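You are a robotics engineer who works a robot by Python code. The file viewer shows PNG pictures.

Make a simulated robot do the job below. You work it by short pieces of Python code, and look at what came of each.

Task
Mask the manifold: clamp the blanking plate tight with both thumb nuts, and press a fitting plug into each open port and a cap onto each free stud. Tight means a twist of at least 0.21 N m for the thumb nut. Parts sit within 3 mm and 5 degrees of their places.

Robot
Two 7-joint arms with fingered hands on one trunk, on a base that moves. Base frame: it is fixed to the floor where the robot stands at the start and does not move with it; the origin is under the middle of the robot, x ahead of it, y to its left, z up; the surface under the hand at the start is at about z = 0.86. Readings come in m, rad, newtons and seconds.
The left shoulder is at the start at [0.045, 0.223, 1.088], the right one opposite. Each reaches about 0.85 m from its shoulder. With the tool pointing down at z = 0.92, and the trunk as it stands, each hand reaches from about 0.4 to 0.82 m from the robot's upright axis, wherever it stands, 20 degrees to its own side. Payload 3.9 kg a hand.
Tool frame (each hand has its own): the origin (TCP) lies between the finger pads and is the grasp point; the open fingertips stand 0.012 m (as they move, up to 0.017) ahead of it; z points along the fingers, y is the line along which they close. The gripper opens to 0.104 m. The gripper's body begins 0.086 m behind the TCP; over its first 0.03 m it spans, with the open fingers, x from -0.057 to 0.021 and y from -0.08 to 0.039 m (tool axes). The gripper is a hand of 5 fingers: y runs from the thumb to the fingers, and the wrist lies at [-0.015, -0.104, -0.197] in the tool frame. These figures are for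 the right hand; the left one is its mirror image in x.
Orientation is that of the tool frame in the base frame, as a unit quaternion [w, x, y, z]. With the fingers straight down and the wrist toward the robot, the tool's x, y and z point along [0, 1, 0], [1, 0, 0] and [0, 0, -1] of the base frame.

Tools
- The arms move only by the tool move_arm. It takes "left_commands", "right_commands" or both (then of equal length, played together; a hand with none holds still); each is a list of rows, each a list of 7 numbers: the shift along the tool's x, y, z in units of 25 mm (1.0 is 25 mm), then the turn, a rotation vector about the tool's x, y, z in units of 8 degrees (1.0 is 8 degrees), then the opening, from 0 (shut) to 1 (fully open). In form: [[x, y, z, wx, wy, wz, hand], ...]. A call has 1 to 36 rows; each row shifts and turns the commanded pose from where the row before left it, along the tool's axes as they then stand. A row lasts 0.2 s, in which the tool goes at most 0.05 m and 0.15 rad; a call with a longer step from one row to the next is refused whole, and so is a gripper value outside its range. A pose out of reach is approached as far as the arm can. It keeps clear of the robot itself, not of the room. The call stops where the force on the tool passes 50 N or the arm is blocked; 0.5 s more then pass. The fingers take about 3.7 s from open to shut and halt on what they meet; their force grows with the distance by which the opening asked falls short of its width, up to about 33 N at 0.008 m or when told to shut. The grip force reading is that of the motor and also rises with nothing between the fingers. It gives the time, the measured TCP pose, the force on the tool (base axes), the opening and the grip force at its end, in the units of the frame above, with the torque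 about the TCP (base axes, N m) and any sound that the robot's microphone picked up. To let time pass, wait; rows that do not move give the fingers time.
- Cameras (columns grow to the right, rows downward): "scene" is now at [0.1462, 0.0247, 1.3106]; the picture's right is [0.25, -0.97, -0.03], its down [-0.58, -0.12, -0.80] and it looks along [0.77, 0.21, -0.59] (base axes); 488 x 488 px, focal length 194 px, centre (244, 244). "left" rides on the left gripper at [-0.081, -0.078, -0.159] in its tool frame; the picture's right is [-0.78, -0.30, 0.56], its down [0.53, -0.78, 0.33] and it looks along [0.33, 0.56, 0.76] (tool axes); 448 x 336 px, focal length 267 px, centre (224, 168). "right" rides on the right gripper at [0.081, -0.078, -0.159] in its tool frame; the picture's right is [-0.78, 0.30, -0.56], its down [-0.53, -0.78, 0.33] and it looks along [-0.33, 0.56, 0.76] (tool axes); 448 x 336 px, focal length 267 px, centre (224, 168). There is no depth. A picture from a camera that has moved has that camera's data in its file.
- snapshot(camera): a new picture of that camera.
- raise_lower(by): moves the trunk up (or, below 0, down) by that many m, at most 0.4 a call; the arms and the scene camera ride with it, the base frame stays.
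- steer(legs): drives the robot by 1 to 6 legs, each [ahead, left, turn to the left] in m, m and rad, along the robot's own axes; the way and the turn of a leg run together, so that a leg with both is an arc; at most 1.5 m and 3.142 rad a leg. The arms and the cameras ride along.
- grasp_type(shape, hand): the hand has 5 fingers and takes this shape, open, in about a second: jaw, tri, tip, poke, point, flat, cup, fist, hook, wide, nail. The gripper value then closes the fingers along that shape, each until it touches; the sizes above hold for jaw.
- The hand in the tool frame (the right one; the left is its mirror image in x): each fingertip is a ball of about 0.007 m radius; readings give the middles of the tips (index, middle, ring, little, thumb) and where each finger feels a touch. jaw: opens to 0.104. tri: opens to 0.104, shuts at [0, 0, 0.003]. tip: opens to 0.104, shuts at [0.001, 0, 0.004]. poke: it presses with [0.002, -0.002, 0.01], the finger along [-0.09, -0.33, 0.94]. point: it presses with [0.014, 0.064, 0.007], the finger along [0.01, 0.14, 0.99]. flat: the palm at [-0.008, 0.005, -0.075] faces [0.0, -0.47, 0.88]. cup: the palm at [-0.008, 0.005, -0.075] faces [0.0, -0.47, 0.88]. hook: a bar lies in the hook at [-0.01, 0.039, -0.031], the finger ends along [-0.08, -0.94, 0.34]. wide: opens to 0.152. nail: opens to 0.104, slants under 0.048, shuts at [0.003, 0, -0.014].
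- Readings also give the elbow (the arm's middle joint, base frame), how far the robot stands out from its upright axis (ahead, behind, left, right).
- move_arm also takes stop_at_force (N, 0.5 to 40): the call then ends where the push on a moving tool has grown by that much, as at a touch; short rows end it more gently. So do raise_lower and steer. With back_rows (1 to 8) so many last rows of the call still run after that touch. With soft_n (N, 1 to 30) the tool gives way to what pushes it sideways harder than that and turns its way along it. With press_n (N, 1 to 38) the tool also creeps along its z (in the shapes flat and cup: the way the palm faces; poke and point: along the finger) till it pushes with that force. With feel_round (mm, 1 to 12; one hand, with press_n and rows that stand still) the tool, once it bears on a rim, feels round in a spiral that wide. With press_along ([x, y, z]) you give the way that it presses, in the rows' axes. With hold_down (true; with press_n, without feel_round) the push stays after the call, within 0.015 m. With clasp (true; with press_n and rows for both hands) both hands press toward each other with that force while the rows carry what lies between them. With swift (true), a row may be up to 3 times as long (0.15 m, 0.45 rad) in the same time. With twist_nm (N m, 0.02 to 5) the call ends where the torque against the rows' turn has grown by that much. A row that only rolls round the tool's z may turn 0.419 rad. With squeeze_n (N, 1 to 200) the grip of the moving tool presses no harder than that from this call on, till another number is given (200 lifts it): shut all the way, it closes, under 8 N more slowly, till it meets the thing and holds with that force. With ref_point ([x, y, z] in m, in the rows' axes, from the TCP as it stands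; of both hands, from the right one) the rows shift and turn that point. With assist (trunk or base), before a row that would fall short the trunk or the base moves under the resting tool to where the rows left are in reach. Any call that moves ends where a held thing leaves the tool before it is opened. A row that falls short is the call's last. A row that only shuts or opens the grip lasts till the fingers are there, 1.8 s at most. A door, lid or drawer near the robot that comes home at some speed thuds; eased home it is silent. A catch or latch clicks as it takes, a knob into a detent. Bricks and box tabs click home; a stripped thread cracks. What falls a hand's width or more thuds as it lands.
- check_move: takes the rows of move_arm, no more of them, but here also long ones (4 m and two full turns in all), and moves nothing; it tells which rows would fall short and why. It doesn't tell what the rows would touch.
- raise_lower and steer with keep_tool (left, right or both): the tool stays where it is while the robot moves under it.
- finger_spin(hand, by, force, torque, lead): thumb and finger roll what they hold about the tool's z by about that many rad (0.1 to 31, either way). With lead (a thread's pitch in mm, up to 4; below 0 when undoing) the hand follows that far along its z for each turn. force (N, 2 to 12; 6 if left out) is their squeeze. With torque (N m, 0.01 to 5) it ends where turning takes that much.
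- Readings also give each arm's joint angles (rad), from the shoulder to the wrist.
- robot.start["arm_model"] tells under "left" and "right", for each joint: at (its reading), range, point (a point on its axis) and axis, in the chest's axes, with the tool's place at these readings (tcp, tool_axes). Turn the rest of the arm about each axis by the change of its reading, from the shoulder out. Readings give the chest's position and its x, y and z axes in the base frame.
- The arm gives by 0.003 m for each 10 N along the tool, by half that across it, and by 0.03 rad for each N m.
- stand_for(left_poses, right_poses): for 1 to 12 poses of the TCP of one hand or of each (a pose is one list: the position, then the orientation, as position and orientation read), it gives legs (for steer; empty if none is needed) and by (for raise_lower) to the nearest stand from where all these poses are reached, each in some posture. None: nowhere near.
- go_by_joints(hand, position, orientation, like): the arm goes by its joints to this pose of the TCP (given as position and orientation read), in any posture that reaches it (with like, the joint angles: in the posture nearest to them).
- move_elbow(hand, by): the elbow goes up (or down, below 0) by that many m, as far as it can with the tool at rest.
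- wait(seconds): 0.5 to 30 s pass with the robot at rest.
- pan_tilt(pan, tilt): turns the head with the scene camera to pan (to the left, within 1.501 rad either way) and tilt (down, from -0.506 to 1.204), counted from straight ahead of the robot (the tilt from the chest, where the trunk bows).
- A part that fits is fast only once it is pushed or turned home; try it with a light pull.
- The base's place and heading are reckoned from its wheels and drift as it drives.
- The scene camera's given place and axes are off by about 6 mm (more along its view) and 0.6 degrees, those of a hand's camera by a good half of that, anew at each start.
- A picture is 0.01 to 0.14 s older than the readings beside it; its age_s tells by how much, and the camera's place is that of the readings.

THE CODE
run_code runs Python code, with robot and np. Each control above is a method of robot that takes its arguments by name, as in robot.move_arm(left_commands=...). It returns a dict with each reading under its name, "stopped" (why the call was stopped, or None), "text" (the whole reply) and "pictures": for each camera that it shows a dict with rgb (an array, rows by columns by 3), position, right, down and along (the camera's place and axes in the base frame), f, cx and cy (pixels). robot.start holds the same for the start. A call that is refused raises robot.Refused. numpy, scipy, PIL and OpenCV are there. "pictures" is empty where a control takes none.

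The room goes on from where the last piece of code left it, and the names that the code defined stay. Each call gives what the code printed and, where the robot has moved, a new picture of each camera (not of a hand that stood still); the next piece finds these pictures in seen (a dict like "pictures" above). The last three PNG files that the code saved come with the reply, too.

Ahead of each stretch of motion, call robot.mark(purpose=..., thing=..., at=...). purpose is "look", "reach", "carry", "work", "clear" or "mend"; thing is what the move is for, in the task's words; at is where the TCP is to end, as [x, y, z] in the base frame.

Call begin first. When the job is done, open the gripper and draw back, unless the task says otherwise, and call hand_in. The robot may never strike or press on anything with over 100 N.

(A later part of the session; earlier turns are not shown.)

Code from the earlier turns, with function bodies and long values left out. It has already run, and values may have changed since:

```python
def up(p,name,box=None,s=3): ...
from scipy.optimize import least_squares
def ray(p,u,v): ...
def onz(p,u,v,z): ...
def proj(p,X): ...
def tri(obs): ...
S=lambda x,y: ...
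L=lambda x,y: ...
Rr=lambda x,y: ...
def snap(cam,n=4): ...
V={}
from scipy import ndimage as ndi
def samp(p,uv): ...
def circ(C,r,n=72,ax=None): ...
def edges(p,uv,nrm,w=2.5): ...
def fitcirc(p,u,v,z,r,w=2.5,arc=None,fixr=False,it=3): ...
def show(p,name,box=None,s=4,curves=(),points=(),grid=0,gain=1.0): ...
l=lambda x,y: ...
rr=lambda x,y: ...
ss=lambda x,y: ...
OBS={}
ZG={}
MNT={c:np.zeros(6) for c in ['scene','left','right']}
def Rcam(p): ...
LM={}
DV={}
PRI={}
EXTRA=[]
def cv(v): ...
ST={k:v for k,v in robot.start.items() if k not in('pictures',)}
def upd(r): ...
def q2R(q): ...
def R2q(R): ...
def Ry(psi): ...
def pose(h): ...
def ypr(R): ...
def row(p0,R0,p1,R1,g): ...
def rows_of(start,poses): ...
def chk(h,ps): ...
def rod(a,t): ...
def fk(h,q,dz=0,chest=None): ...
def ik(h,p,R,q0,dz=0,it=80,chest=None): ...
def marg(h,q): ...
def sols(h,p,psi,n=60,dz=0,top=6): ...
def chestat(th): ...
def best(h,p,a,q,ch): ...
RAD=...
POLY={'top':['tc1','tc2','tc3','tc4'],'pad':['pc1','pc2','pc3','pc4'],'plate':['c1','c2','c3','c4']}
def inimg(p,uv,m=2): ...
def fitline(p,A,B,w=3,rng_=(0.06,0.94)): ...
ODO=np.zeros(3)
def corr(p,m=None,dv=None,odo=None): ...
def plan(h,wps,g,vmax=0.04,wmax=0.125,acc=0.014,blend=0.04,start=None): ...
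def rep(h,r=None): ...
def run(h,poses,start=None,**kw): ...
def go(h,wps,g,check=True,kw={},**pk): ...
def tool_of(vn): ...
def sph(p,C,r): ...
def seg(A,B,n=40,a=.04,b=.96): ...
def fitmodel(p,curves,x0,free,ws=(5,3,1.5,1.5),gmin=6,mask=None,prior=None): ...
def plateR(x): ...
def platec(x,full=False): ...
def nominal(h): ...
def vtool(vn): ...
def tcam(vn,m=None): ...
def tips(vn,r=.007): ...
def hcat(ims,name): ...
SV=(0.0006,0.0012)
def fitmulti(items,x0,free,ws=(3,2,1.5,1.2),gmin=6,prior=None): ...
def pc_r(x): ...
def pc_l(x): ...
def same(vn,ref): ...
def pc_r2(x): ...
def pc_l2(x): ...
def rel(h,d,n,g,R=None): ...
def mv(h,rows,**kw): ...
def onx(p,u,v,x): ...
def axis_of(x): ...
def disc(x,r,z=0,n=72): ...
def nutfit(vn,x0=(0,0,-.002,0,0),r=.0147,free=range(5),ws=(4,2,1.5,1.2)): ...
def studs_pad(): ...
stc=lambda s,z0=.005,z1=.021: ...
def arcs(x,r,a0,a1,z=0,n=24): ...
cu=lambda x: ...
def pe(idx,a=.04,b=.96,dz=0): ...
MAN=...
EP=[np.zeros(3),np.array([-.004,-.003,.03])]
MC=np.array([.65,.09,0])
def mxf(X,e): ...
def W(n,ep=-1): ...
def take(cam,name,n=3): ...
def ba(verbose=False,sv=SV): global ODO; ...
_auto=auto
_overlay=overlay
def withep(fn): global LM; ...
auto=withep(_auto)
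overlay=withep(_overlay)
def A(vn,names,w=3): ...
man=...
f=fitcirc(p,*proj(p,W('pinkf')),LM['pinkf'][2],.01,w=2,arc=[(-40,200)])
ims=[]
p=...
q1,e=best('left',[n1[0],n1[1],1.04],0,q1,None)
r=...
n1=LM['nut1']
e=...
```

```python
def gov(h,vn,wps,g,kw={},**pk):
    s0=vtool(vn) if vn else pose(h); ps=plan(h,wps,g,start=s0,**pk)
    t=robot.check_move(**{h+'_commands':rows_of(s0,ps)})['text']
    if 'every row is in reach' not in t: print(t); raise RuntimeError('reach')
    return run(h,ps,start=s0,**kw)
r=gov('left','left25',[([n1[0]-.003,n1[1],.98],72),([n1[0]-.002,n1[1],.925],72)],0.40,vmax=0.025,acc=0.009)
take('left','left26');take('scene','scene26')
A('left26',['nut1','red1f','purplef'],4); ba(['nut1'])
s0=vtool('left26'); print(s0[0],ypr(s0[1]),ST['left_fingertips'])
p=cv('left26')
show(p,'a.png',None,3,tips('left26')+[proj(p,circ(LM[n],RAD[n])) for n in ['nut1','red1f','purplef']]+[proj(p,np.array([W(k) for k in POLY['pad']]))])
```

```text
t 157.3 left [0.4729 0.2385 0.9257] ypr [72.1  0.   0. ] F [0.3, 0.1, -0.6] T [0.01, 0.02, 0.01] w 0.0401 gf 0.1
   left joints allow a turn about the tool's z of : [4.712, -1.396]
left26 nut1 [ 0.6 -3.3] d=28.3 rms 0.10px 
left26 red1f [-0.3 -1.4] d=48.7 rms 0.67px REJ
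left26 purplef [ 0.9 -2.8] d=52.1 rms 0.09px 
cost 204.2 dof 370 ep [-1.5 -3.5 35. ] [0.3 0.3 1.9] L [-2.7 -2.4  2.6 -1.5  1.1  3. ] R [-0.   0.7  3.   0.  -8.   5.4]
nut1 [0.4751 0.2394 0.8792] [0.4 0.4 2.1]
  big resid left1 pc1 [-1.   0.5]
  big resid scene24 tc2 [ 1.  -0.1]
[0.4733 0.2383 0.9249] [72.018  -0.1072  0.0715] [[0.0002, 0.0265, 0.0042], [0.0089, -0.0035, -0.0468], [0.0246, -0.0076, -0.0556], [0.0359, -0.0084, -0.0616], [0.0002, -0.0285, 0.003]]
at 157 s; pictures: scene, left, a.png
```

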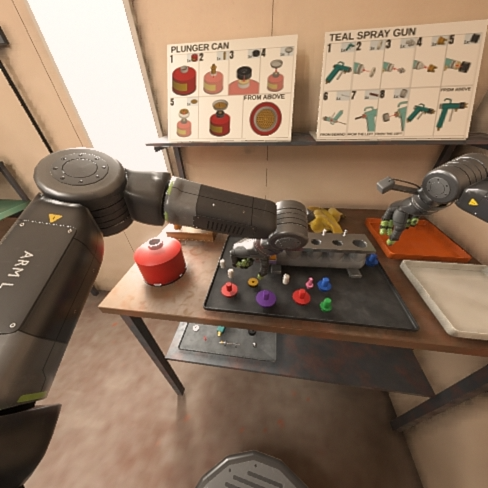

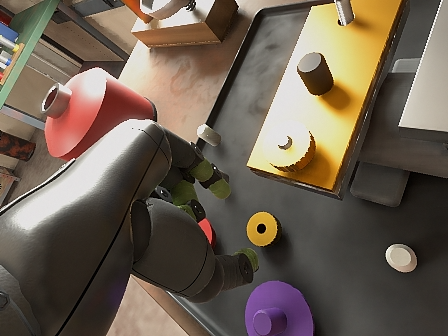

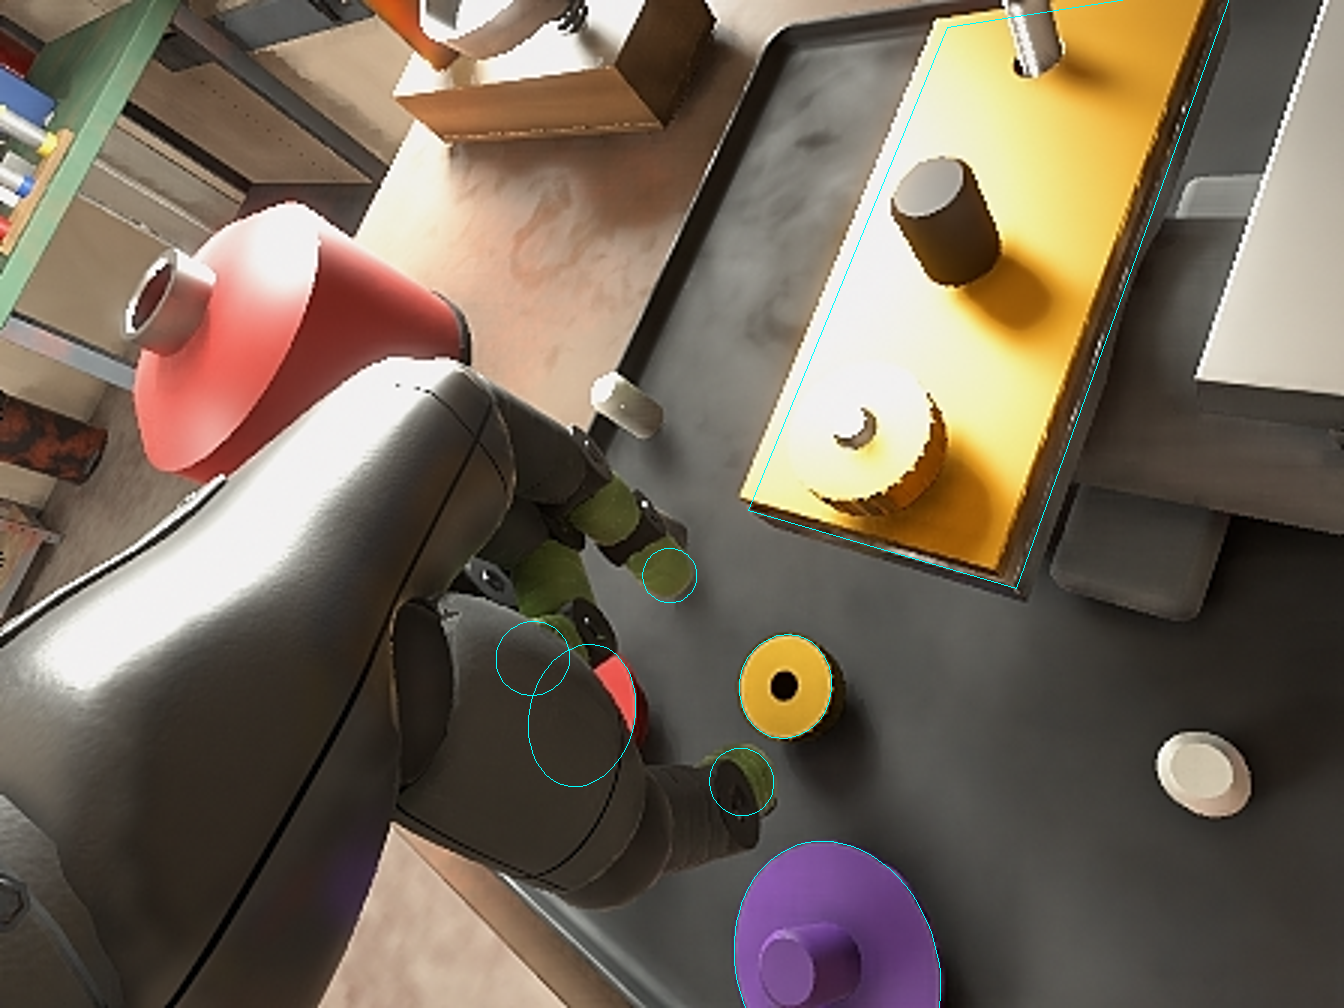

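```python
TIPOBS=[]
def tipfit(vn,k=0):
    t=tcam(vn); T=tool_of(vn)[2][k]; c=proj(t,T); rad=.007*t['f']/np.linalg.norm(T-t['position'])
    a=np.radians(np.linspace(60,200,30)); 
    if t['cam']=='left': a=np.pi-a
    n=np.c_[np.cos(a),np.sin(a)]; s=np.arange(-5,5.01,.1)
    I=samp(t,c+n[:,None]*(rad+s)[None,:,None]); g=I[...,1]-0.5*(I[...,0]+I[...,2])
    kk=ndi.gaussian_filter1d(g,4,axis=1,order=1).argmin(1); e=c+n*(rad+s[kk])[:,None]
    z=least_squares(lambda x:np.linalg.norm(e-x,axis=1)-rad*0.97,c,loss='cauchy',f_scale=.4)
    print(vn,k,np.round(z.x-c,1),np.round(np.median(np.abs(z.fun)),2)); TIPOBS.append((t['cam'],T,z.x))
for vn,k in [('right2',0),('right2',1),('right8',0),('right9',0),('right10',0),('right11',0),('right17',0),('right24',0),('right24',1),('right16',0),('left26',0),('left0',0),('left1',0)]: tipfit(vn,k)
TC={h:dict(cam=h,f=267.1,cx=224,cy=168,position=nominal(h)[0],R0=nominal(h)[1]) for h in('left','right')}
def tipres(m,X):
    q={h:corr(TC[h],m[h]) for h in TC}
    return np.concatenate([(proj(q[h],T)-uv)/(2.5 if h=='right' else 1.5) for h,T,uv in TIPOBS])
EXTRA[:]=[tipres]
OBS['left26','tc2']=(1196/3,378/3,.8); OBS['left26','sn']=(846/3,420/3,.8)
ba(['nut1','sn','pc4'])
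s0=vtool('left26'); print(s0[0],s0[1].inv().apply(LM['nut1']-s0[0])); print(np.round(tipres(MNT,None).reshape(-1,2),1).T)
print('right nut in tool at grasp',vtool('right10')[1].inv().apply(LM['nut2']-vtool('right10')[0])-[-.0011,-.0005,.0111])
```

```text
right2 0 [1.1 1.3] 0.06
right2 1 [0.7 0.6] 0.05
right8 0 [ 1.  -0.3] 0.28
right9 0 [0.7 1.1] 0.12
right10 0 [0.9 1.9] 0.08
right11 0 [0.3 0.9] 0.22
right17 0 [ 3.  -0.9] 0.1
right24 0 [ 0.6 -0.6] 0.17
right24 1 [2.4 0.2] 0.17
right16 0 [ 1.4 -1. ] 0.07
left26 0 [-1.1 -1.9] 0.1
left0 0 [-1.8 -0.4] 0.1
left1 0 [-1.5 -0.7] 0.06
cost 210.3 dof 400 ep [-1.4 -3.5 34.8] [0.3 0.2 1.8] L [-2.  -1.5  3.9 -0.7  1.3  2.3] R [-0.8  0.9  4.   0.  -7.9  4.9]
nut1 [0.4751 0.2395 0.8779] [0.4 0.3 1. ]
pc4 [0.5092 0.2495 0.9324] [0.5 0.4 1. ]
sn [0.5362 0.2282 0.9578] [0.5 0.4 0.9]
  big resid left1 pc1 [-1.   0.6]
  big resid scene24 tc2 [ 1.  -0.1]
[0.4733 0.2385 0.9247] [-0.0015  0.0014  0.0468]
[[-0.   0.2 -0.   0.1  0.1  0.3 -0.8  0.2 -0.5 -0.1  0.1  0.6  0.3]
 [-0.6 -0.3  0.  -0.5 -0.9 -0.4  0.3  0.1 -0.2  0.3  0.8 -0.4 -0.1]]
right nut in tool at grasp [-0.0004 -0.0001 -0.0001]
at 157 s; pictures: none, as the robot has not moved
```

```python
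n1=LM['nut1']; tg=n1-[0,0,.0008]-Ry(72).apply([0,0.0008,0])
r=gov('left','left26',[(tg+[0,0,.02],72),(tg,72)],0.40,vmax=0.016,acc=0.006)
take('left','left27')
x27,i1=nutfit('left27',x0=(0,0,-.001,0,0),r=.0142,free=[0,1]); i1.save('a.png')
if abs(x27[0])<.002 and abs(x27[1])<.004:
    r=mv('left',[[0,0,0,0,0,0,0]],squeeze_n=10); print(ST['left_fingertips'])
    take('left','left28'); x28,i2=nutfit('left28',x0=(0,0,-.001,0,0),r=.0142,free=[0,1]); hcat([i1,i2],'a.png')
```

```text
t 158.8 left [0.4754 0.2384 0.8781] ypr [72.1  0.   0. ] F [-0.8, 0.7, 0.1] T [0.03, 0.0, 0.08] w 0.0401 gf 0.1
   left joints allow a turn about the tool's z of : [4.712, -1.047]
fit n [72] med 0.25 sd [0.1 0.1]
nut top in tool [ 0.0003  0.0001 -0.001 ] tilt [0. 0.]
t 160.3 left [0.475  0.2384 0.878 ] ypr [72.1  0.   0. ] F [0.3, -0.3, -0.7] T [-0.02, 0.0, 0.02] w 0.0216 gf 9.7
   left_mean force : [-0.06, 0.07, 0.02]
   left_touch : [[-0.0012, 0.012, 0.0044], None, None, None, [0.0004, -0.0151, 0.0025]]
   right_mean force : [-0.15, 0.02, -0.16]
   left joints allow a turn about the tool's z of : [4.712, -1.047]
[[-0.0003, 0.0167, 0.0031], [0.0093, -0.0038, -0.0528], [0.0253, -0.0064, -0.0602], [0.0356, -0.008, -0.0662], [0.0001, -0.0218, 0.0034]]
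fit n [72] med 0.22 sd [0.09 0.11]
nut top in tool [ 0.0002 -0.0019 -0.001 ] tilt [0. 0.]
at 160 s; pictures: scene, left, a.png
```

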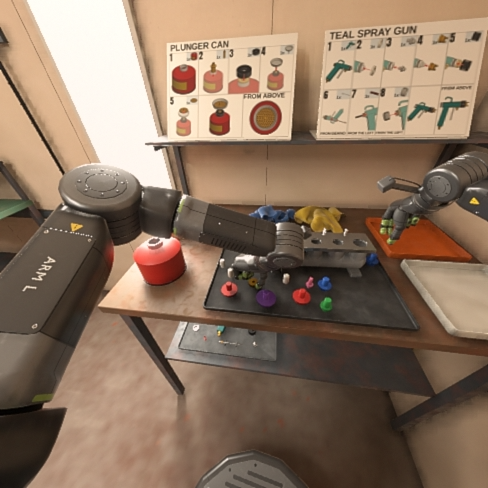

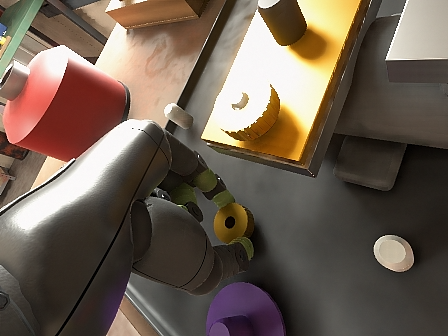

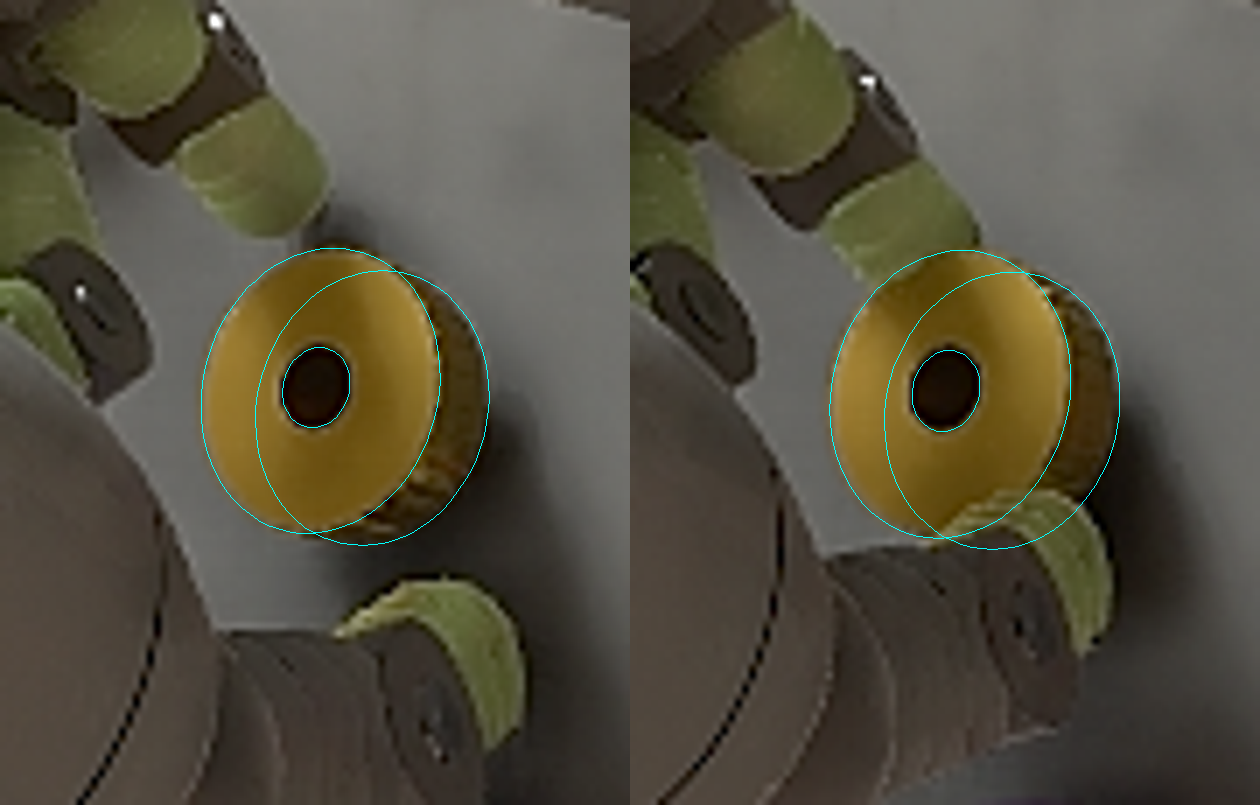

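```python
def sfar():
    ax=W('pc1')+W('pc2')-W('pc3')-W('pc4'); ax/=np.linalg.norm(ax); return W('sn')+ax*0.0962
sf=sfar(); print(sf)
tg=sf+[0,0,.022]-Ry(-10).apply([0,-.0018,0])
robot.mark(purpose='carry',thing='thumb nut',at=[float(tg[0]),float(tg[1]),0.957])
p0,R0=pose('left')
r=gov('left',None,[(p0+[-.004,0,.125],72),(tg+[0,0,.04],-10),(tg,-10)],0,blend=0.035)
take('left','left29');take('scene','scene29');take('right','right29')
overlay('left29','a.png',None,3,extra=[circ(sf-[0,0,z],.004) for z in (0,.018)])
x29,i1=nutfit('left29',x0=x28,r=.0142,free=[0,1],ws=(1.5,1.2)); i1.save('b.png')
```

```text
[0.6246 0.2661 0.9578]
t 164.4 left [0.6254 0.2687 0.979 ] ypr [-9.8 -0.1 -0.1] F [-0.4, -0.6, -0.7] T [0.02, 0.0, -0.01] w 0.0224 gf 9.8
   left_touch : [[-0.0006, 0.0125, 0.0039], None, None, None, [0.0008, -0.0163, 0.0026]]
   left joints allow a turn about the tool's z of : [0.873, -1.571]
fit n [71] med 0.32 sd [0.11 0.13]
nut top in tool [ 0.0002 -0.002  -0.001 ] tilt [0. 0.]
at 164 s; pictures: scene, left, a.png, b.png
```

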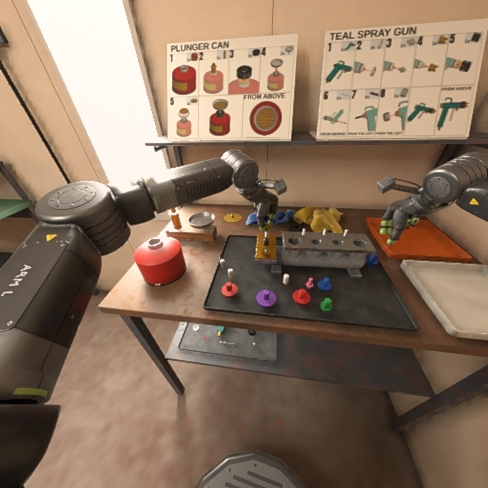

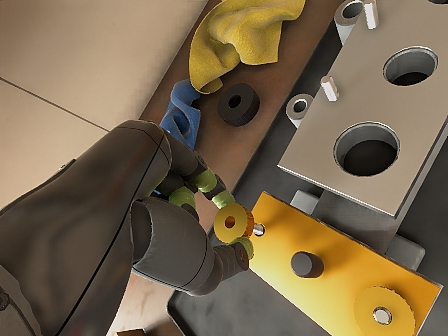

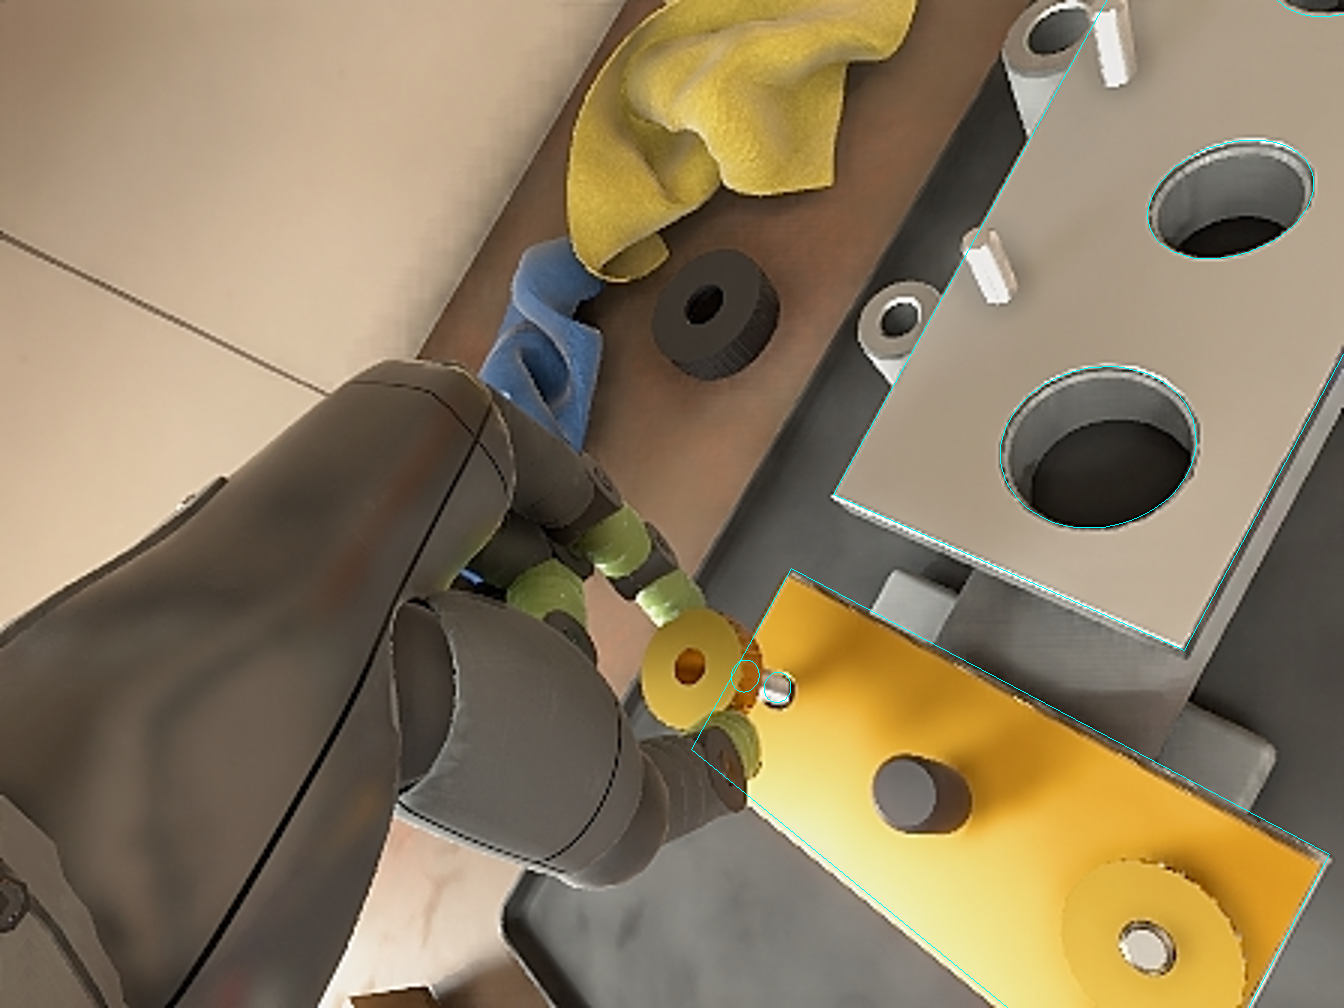

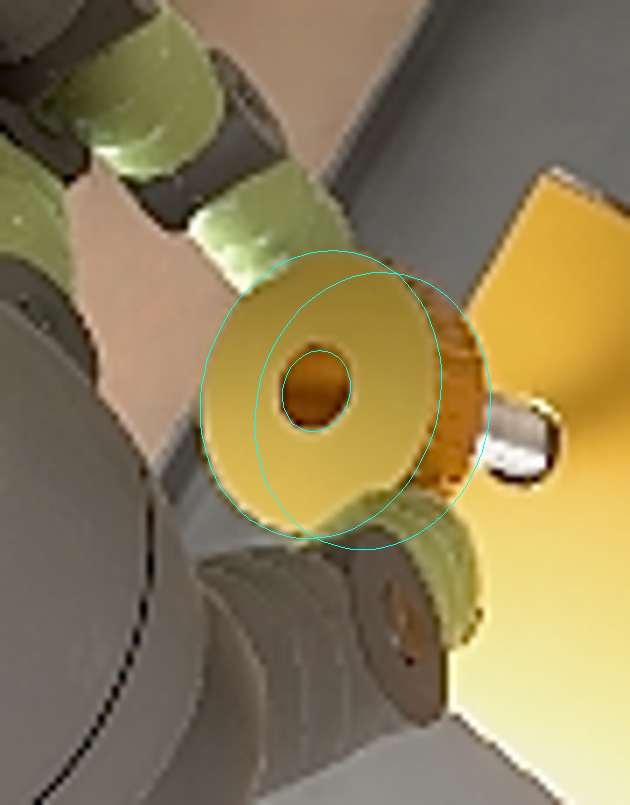

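```python
A('left29',['port1','port2','top'],2)
p=cv('left29')
f=fitcirc(p,*proj(p,W('sn')),LM['sn'][2],.0035,w=1.5); print('sn',f['C'],f['r']); OBS['left29','sn']=(*f['uv'],.5)
for n,r_,arc in [('boss1',.015,[(160,310)]),('boss2',.017,[(170,250)])]:
    f=fitcirc(p,*proj(p,W(n)),LM[n][2],r_,w=2.5,arc=arc,fixr=True); print(n,f['C'],W(n),f['rms']); OBS['left29',n]=(*f['uv'],.4 if n=='boss1' else .8)
ZG['boss1']=ZG['boss2']='boss'
ba(['sn','boss1','boss2','port1','port2'])
p=cv('left29'); s0=vtool('left29'); sf=sfar()
nw=s0[0]+s0[1].apply([0.0001,-.0018,-.001]); print('tool',s0[0],ypr(s0[1]),'nut',nw,'stud',sf)
ims=[show(p,None,(235,210,275,250),12,[proj(p,circ(sf-[0,0,z],.004)) for z in (0,.01,.0185)])]
for n,rs in [('boss1',(.006,.008,.015)),('boss2',(.008,.01,.017))]:
    c=proj(p,W(n)); ims.append(show(p,None,(c[0]-20,c[1]-20,c[0]+20,c[1]+20),12,[proj(p,circ(W(n),r_)) for r_ in rs]))
hcat(ims,'a.png')
```

```text
left29 port1 [-0.2  0.3] d=38.2 rms 0.18px 
left29 port2 [-0.1  0.1] d=29.5 rms 0.18px 
left29 tc1 [ 0.2 -0.3] 31 25
sn [0.5364 0.2286 0.9578] 0.0031788844485273805
boss1 [0.7073 0.1716 0.9142] [0.7079 0.1704 0.9142] 0.22944931778703764
boss2 [0.7538 0.0684 0.9134] [0.7519 0.0695 0.9134] 0.08272882520558161
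cost 218.8 dof 413 ep [-1.5 -3.5 34.7] [0.3 0.2 1.6] L [-1.9 -1.6  3.8 -1.   1.2  2.3] R [-0.9  0.9  4.   0.1 -7.8  4.7]
boss1 [0.7078 0.171  0.9138] [0.8 0.6 1.1]
boss2 [0.7519 0.0695 0.9138] [0.7 0.6 1.1]
port1 [0.6147 0.1702 0.9568] [0.5 0.4 0.9]
port2 [0.6393 0.113  0.9568] [0.6 0.5 0.9]
sn [0.5362 0.2283 0.9577] [0.5 0.4 0.9]
  big resid left1 pc1 [-1.   0.5]
  big resid scene24 tc2 [ 1.  -0.1]
tool [0.626  0.2683 0.9791] [-9.7663 -0.0716 -0.1451] nut [0.6242 0.2687 0.9801] stud [0.6247 0.2662 0.9577]
at 164 s; pictures: a.png
```

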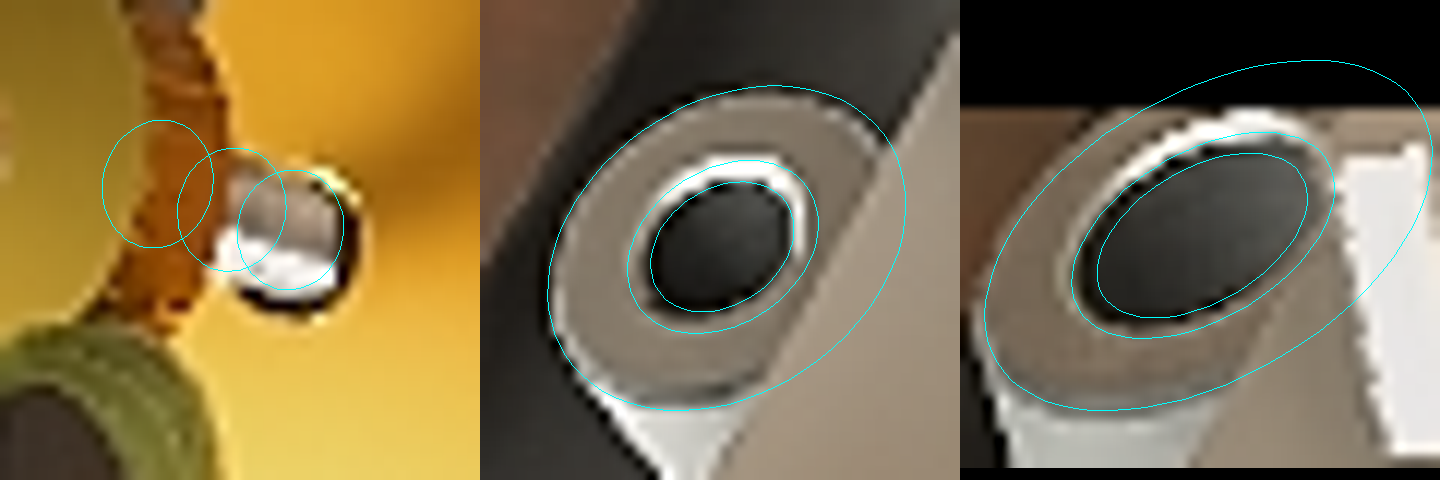

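```python
r=mv('left',rel('left',[.0002,-.0023,-.003],1,0)+rel('left',[0,0,-.021],6,0),stop_at_force=2.5)
take('left','left30')
x30,i1=nutfit('left30',x0=x28,r=.0142,free=[0,1],ws=(1.5,1.2)); i1.save('b.png'); print(vtool('left30')[0])
```

```text
t 166.2 left [0.625  0.2666 0.9574] ypr [-9.7 -0.1 -0.1] F [-0.7, 1.9, 1.5] T [0.01, 0.0, 0.01] w 0.0225 gf 9.8
   left_touch : [[-0.0015, 0.0118, 0.0039], None, None, None, [0.0009, -0.0159, 0.0028]]
   left joints allow a turn about the tool's z of : [0.873, -1.745]
fit n [72] med 0.24 sd [0.08 0.11]
nut top in tool [ 0.0007 -0.0019 -0.001 ] tilt [0. 0.]
[0.6257 0.2649 0.9571]
at 166 s; pictures: scene, left, b.png
```

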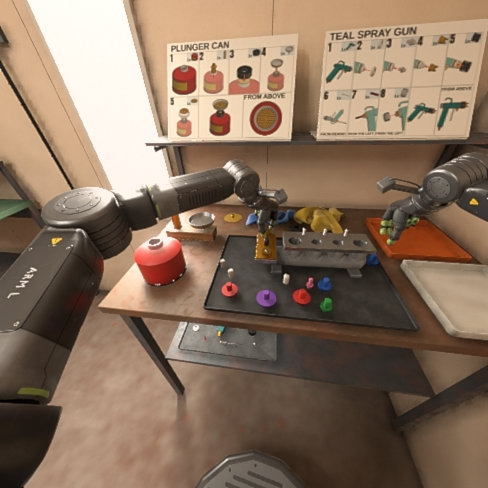

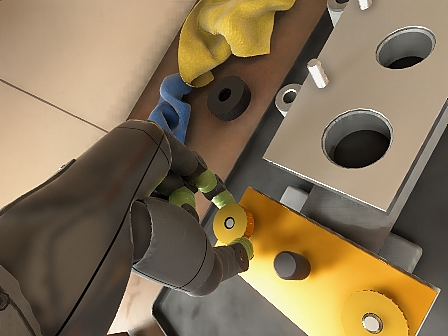

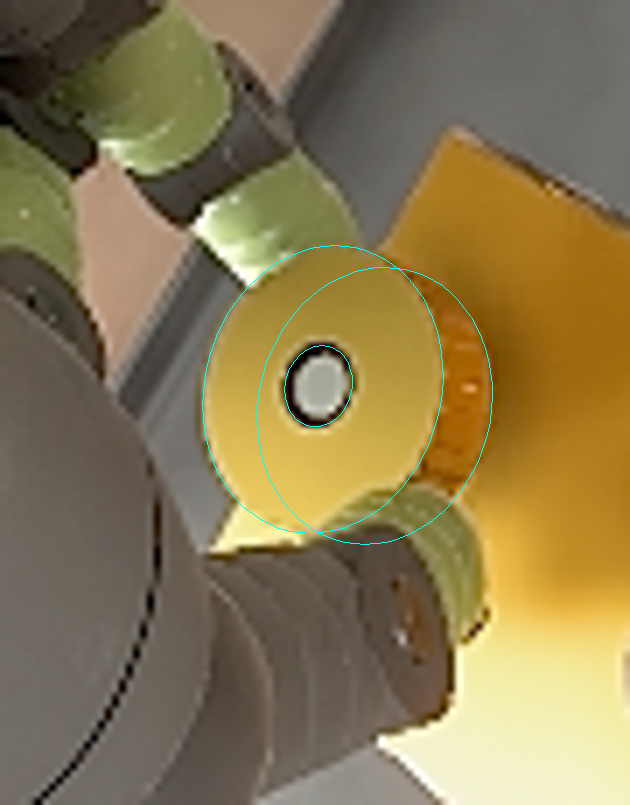

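```python
robot.mark(purpose='work',thing='thumb nut',at=[0.625,0.266,0.954])
r=upd(robot.finger_spin(hand='left',by=20,force=7,lead=1.25)); rep('left',r); print(ST['left_fingertips'])
take('left','left31')
x31,i1=nutfit('left31',x0=x28,r=.0142,free=[0,1],ws=(2,1.5,1.2)); print(vtool('left31')[0])
hcat([i1,show(V['left31'],None,(330,280,410,336),8)],'b.png')
overlay('left31','a.png',None,3,extra=[circ(sf-[0,0,z],r_) for z,r_ in ((0,.003),(.003,.0142))]+[circ(W('sn')-[0,0,z],r_) for z,r_ in ((0,.003),(.003,.0142))])
```

```text
t 225.5 left [0.6267 0.265  0.9548] ypr [-9.7  0.1 -0.1] F [-0.3, 0.3, 0.0] T [-0.02, -0.01, -0.01] w 0.027 gf 0.0
   fingers rolled : 18.588
   strokes : 30
[[-0.0078, 0.0189, 0.0039], [0.0078, -0.0028, -0.0514], [0.0255, -0.0062, -0.0583], [0.036, -0.0072, -0.0653], [0.0075, -0.023, 0.003]]
fit n [72] med 0.33 sd [0.1  0.11]
nut top in tool [ 0.0012 -0.0016 -0.001 ] tilt [0. 0.]
[0.6267 0.2641 0.9536]
at 226 s; pictures: scene, left, b.png, a.png
```

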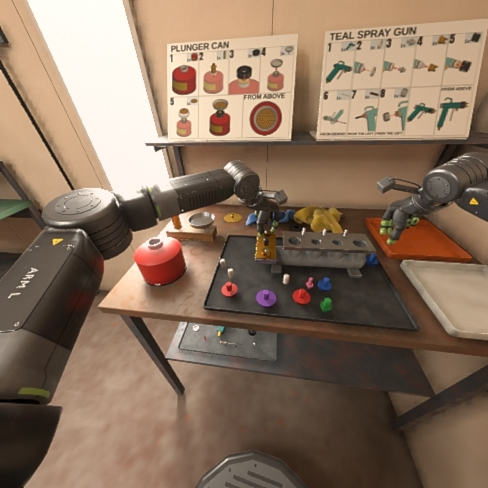

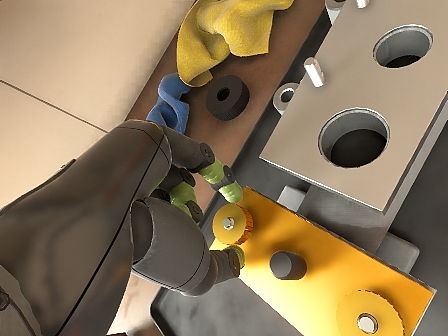

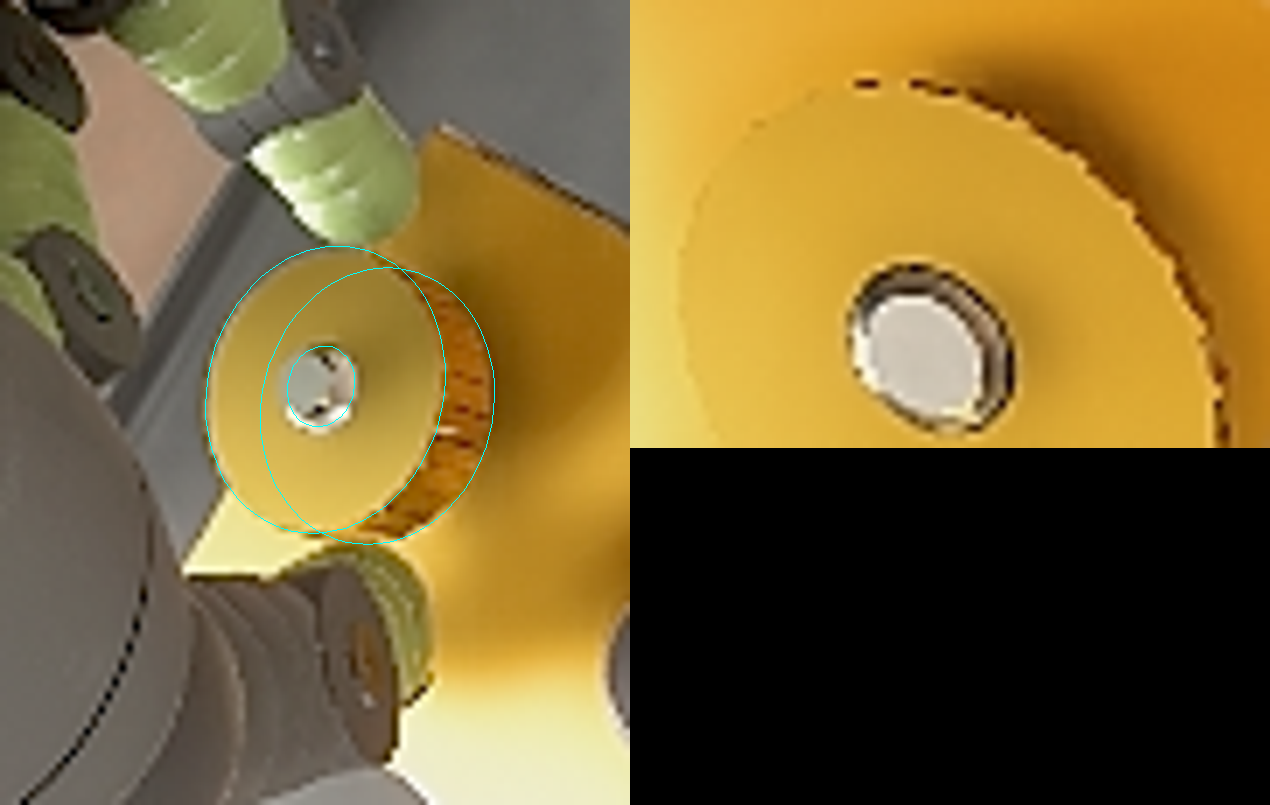

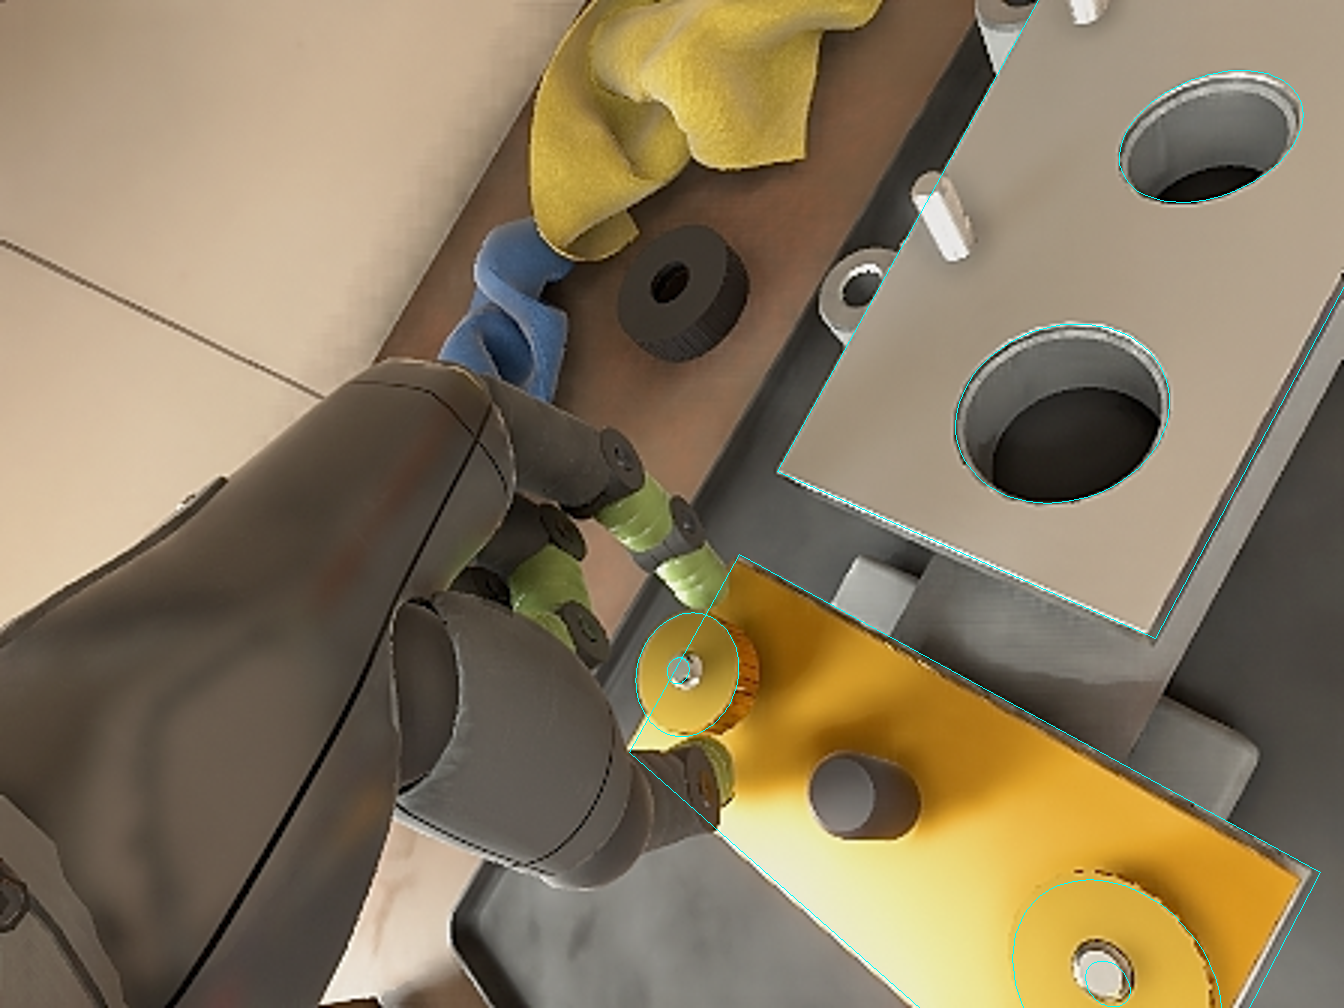

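```python
r=upd(robot.finger_spin(hand='left',by=4,force=8,torque=0.08,lead=1.25)); rep('left',r); print(ST['left_fingertips'])
take('left','left32')
x32,i2=nutfit('left32',x0=x28,r=.0142,free=[0,1],ws=(2,1.5,1.2)); print(vtool('left32')[0])
hcat([show(V[v],None,(205,195,260,250),12) for v in ['left31','left32']],'b.png')
```

```text
t 231.1 left [0.6266 0.2652 0.9544] ypr [-9.7  0.1 -0.1] F [-0.4, 0.7, -0.5] T [0.01, 0.01, -0.01] w 0.0238 gf 0.1
  STOPPED the twist at the wrist rose to the torque asked for
   left_mean force : [-1.25, 0.37, 0.06]
   right_mean force : [0.18, -0.01, 0.07]
   fingers rolled : 0.576
   strokes : 1
[[-0.0098, 0.0194, 0.0043], [0.0092, -0.0035, -0.0519], [0.025, -0.0073, -0.0593], [0.036, -0.0072, -0.0653], [0.01, -0.0217, 0.0046]]
fit n [72] med 0.34 sd [0.1  0.13]
nut top in tool [ 0.0012 -0.0013 -0.001 ] tilt [0. 0.]
[0.6265 0.2654 0.954 ]
at 231 s; pictures: scene, b.png
```

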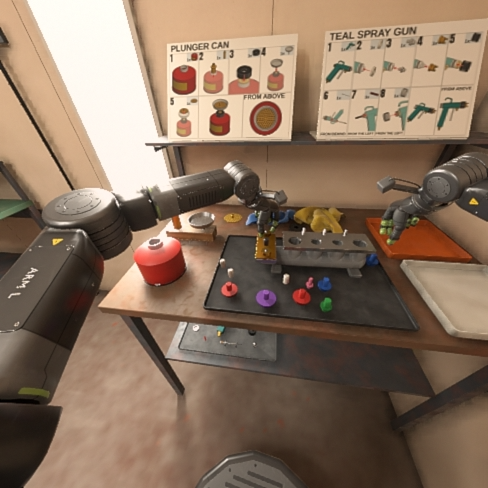

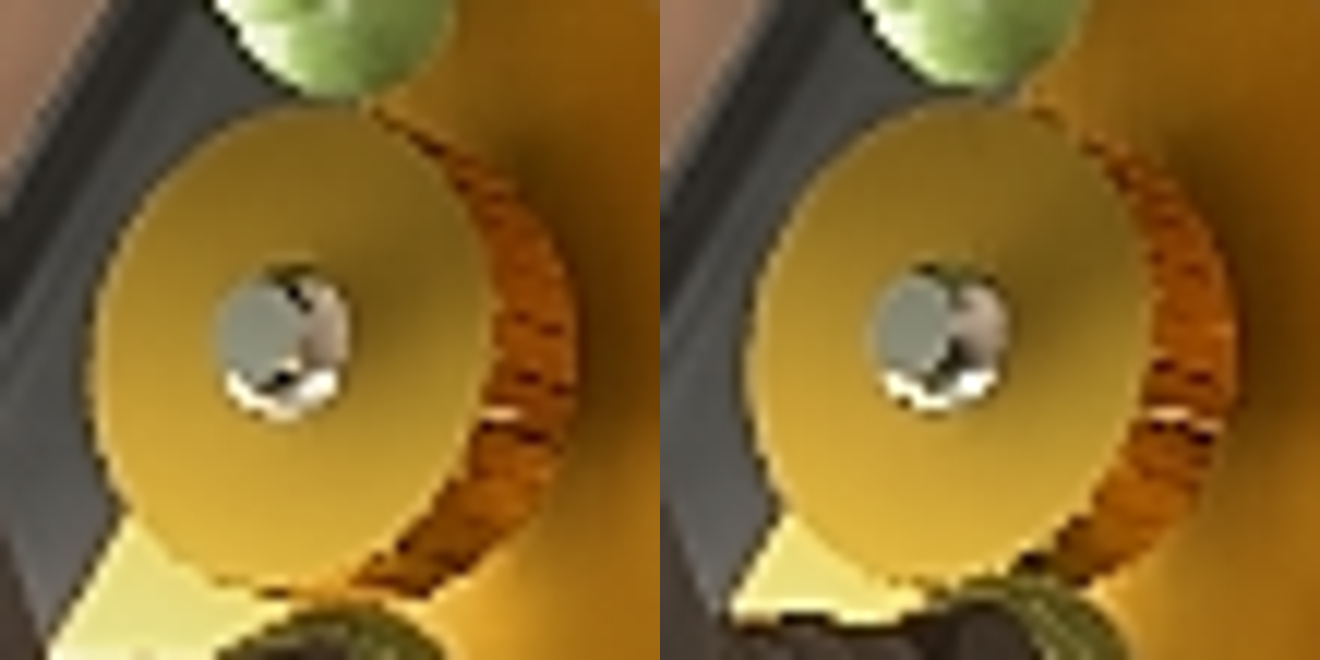

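```python
r=mv('left',[[0.02,-.04,-.3,0,0,0,0.38],[0.02,-.04,-.3,0,0,0,0.38]])
r=upd(robot.grasp_type(shape='tri',hand='left'))
r=mv('left',[[0,0,.3,0,0,0,0.3],[0,0,.3,0,0,0,0.3],[0,0,0,0,0,0,0.3],[0,0,0,0,0,0,0]],squeeze_n=27)
print(ST['left_fingertips'])
take('left','left33')
show(V['left33'],'a.png',(180,170,280,270),10,grid=10)
```

```text
t 232.0 left [0.6222 0.2651 0.97  ] ypr [-10.   -0.2  -0.1] F [0.6, -1.1, -0.2] T [-0.03, -0.01, -0.01] w 0.0399 gf 0.0
   left joints allow a turn about the tool's z of : [0.873, -1.745]
t 235.8 left [0.6241 0.2666 0.9531] ypr [-10.   -0.2  -0.1] F [2.5, 0.2, -0.9] T [-0.02, -0.07, -0.04] w 0.0163 gf 27.0
   left_mean force : [0.94, -0.29, 0.13]
   left_touch : [[-0.0056, 0.0133, 0.0053], [0.0073, 0.0135, 0.0039], None, None, [0.001, -0.013, 0.0028]]
   right_mean force : [-0.02, 0.12, 0.14]
   left joints allow a turn about the tool's z of : [0.873, -1.745]
[[-0.008, 0.0155, 0.0047], [0.009, 0.0175, 0.0032], [0.0256, -0.0078, -0.0604], [0.0352, -0.0084, -0.0667], [0.0012, -0.017, 0.0036]]
at 236 s; pictures: scene, left, a.png
```

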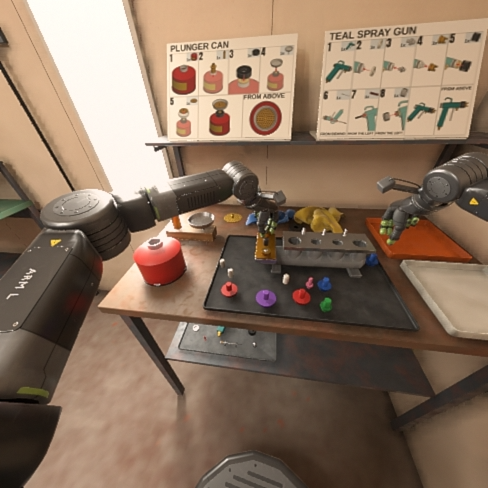

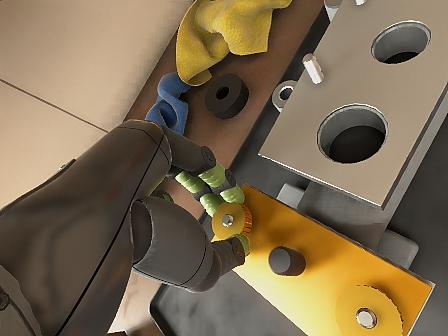

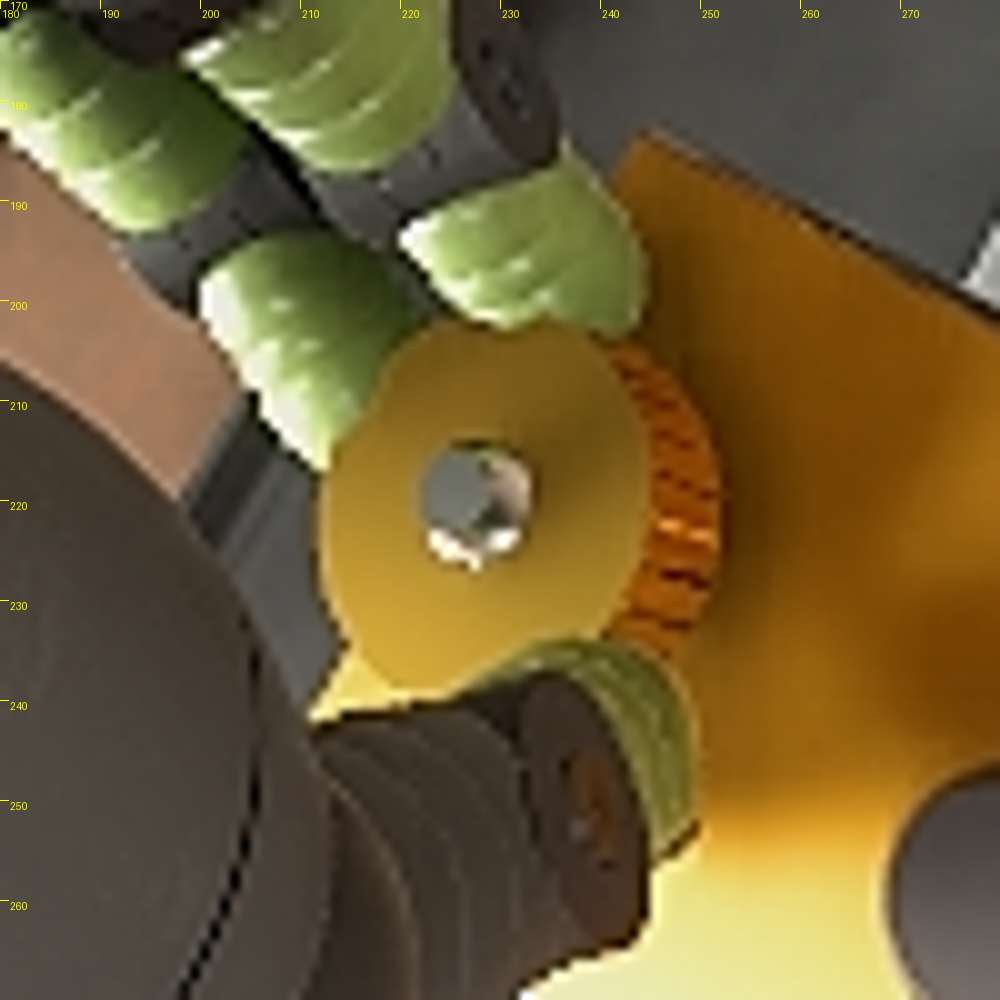

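```python
r=mv('left',[[0,0,0,0,0,0.25,0]]*12,twist_nm=0.36,ref_point=[0.0007,0.0005,0])
print(ST['left_fingertips'])
take('left','left34')
hcat([show(V[v],None,(190,175,270,265),8,grid=10) for v in ['left33','left34']],'a.png')
```

```text
t 239.3 left [0.6243 0.2658 0.9525] ypr [-33.4  -0.3  -0. ] F [0.4, 2.6, 0.6] T [0.01, -0.01, 0.26] w 0.0169 gf 26.7
   left_touch : [[-0.0052, 0.0126, 0.0038], [0.0079, 0.0128, 0.0044], None, None, [-0.0012, -0.013, 0.0032]]
   left joints allow a turn about the tool's z of : [0.524, -2.094]
[[-0.0074, 0.018, 0.0036], [0.0101, 0.0147, 0.0045], [0.0247, -0.0025, -0.0661], [0.0369, -0.0059, -0.071], [-0.0014, -0.0179, 0.0033]]
at 239 s; pictures: scene, left, a.png
```

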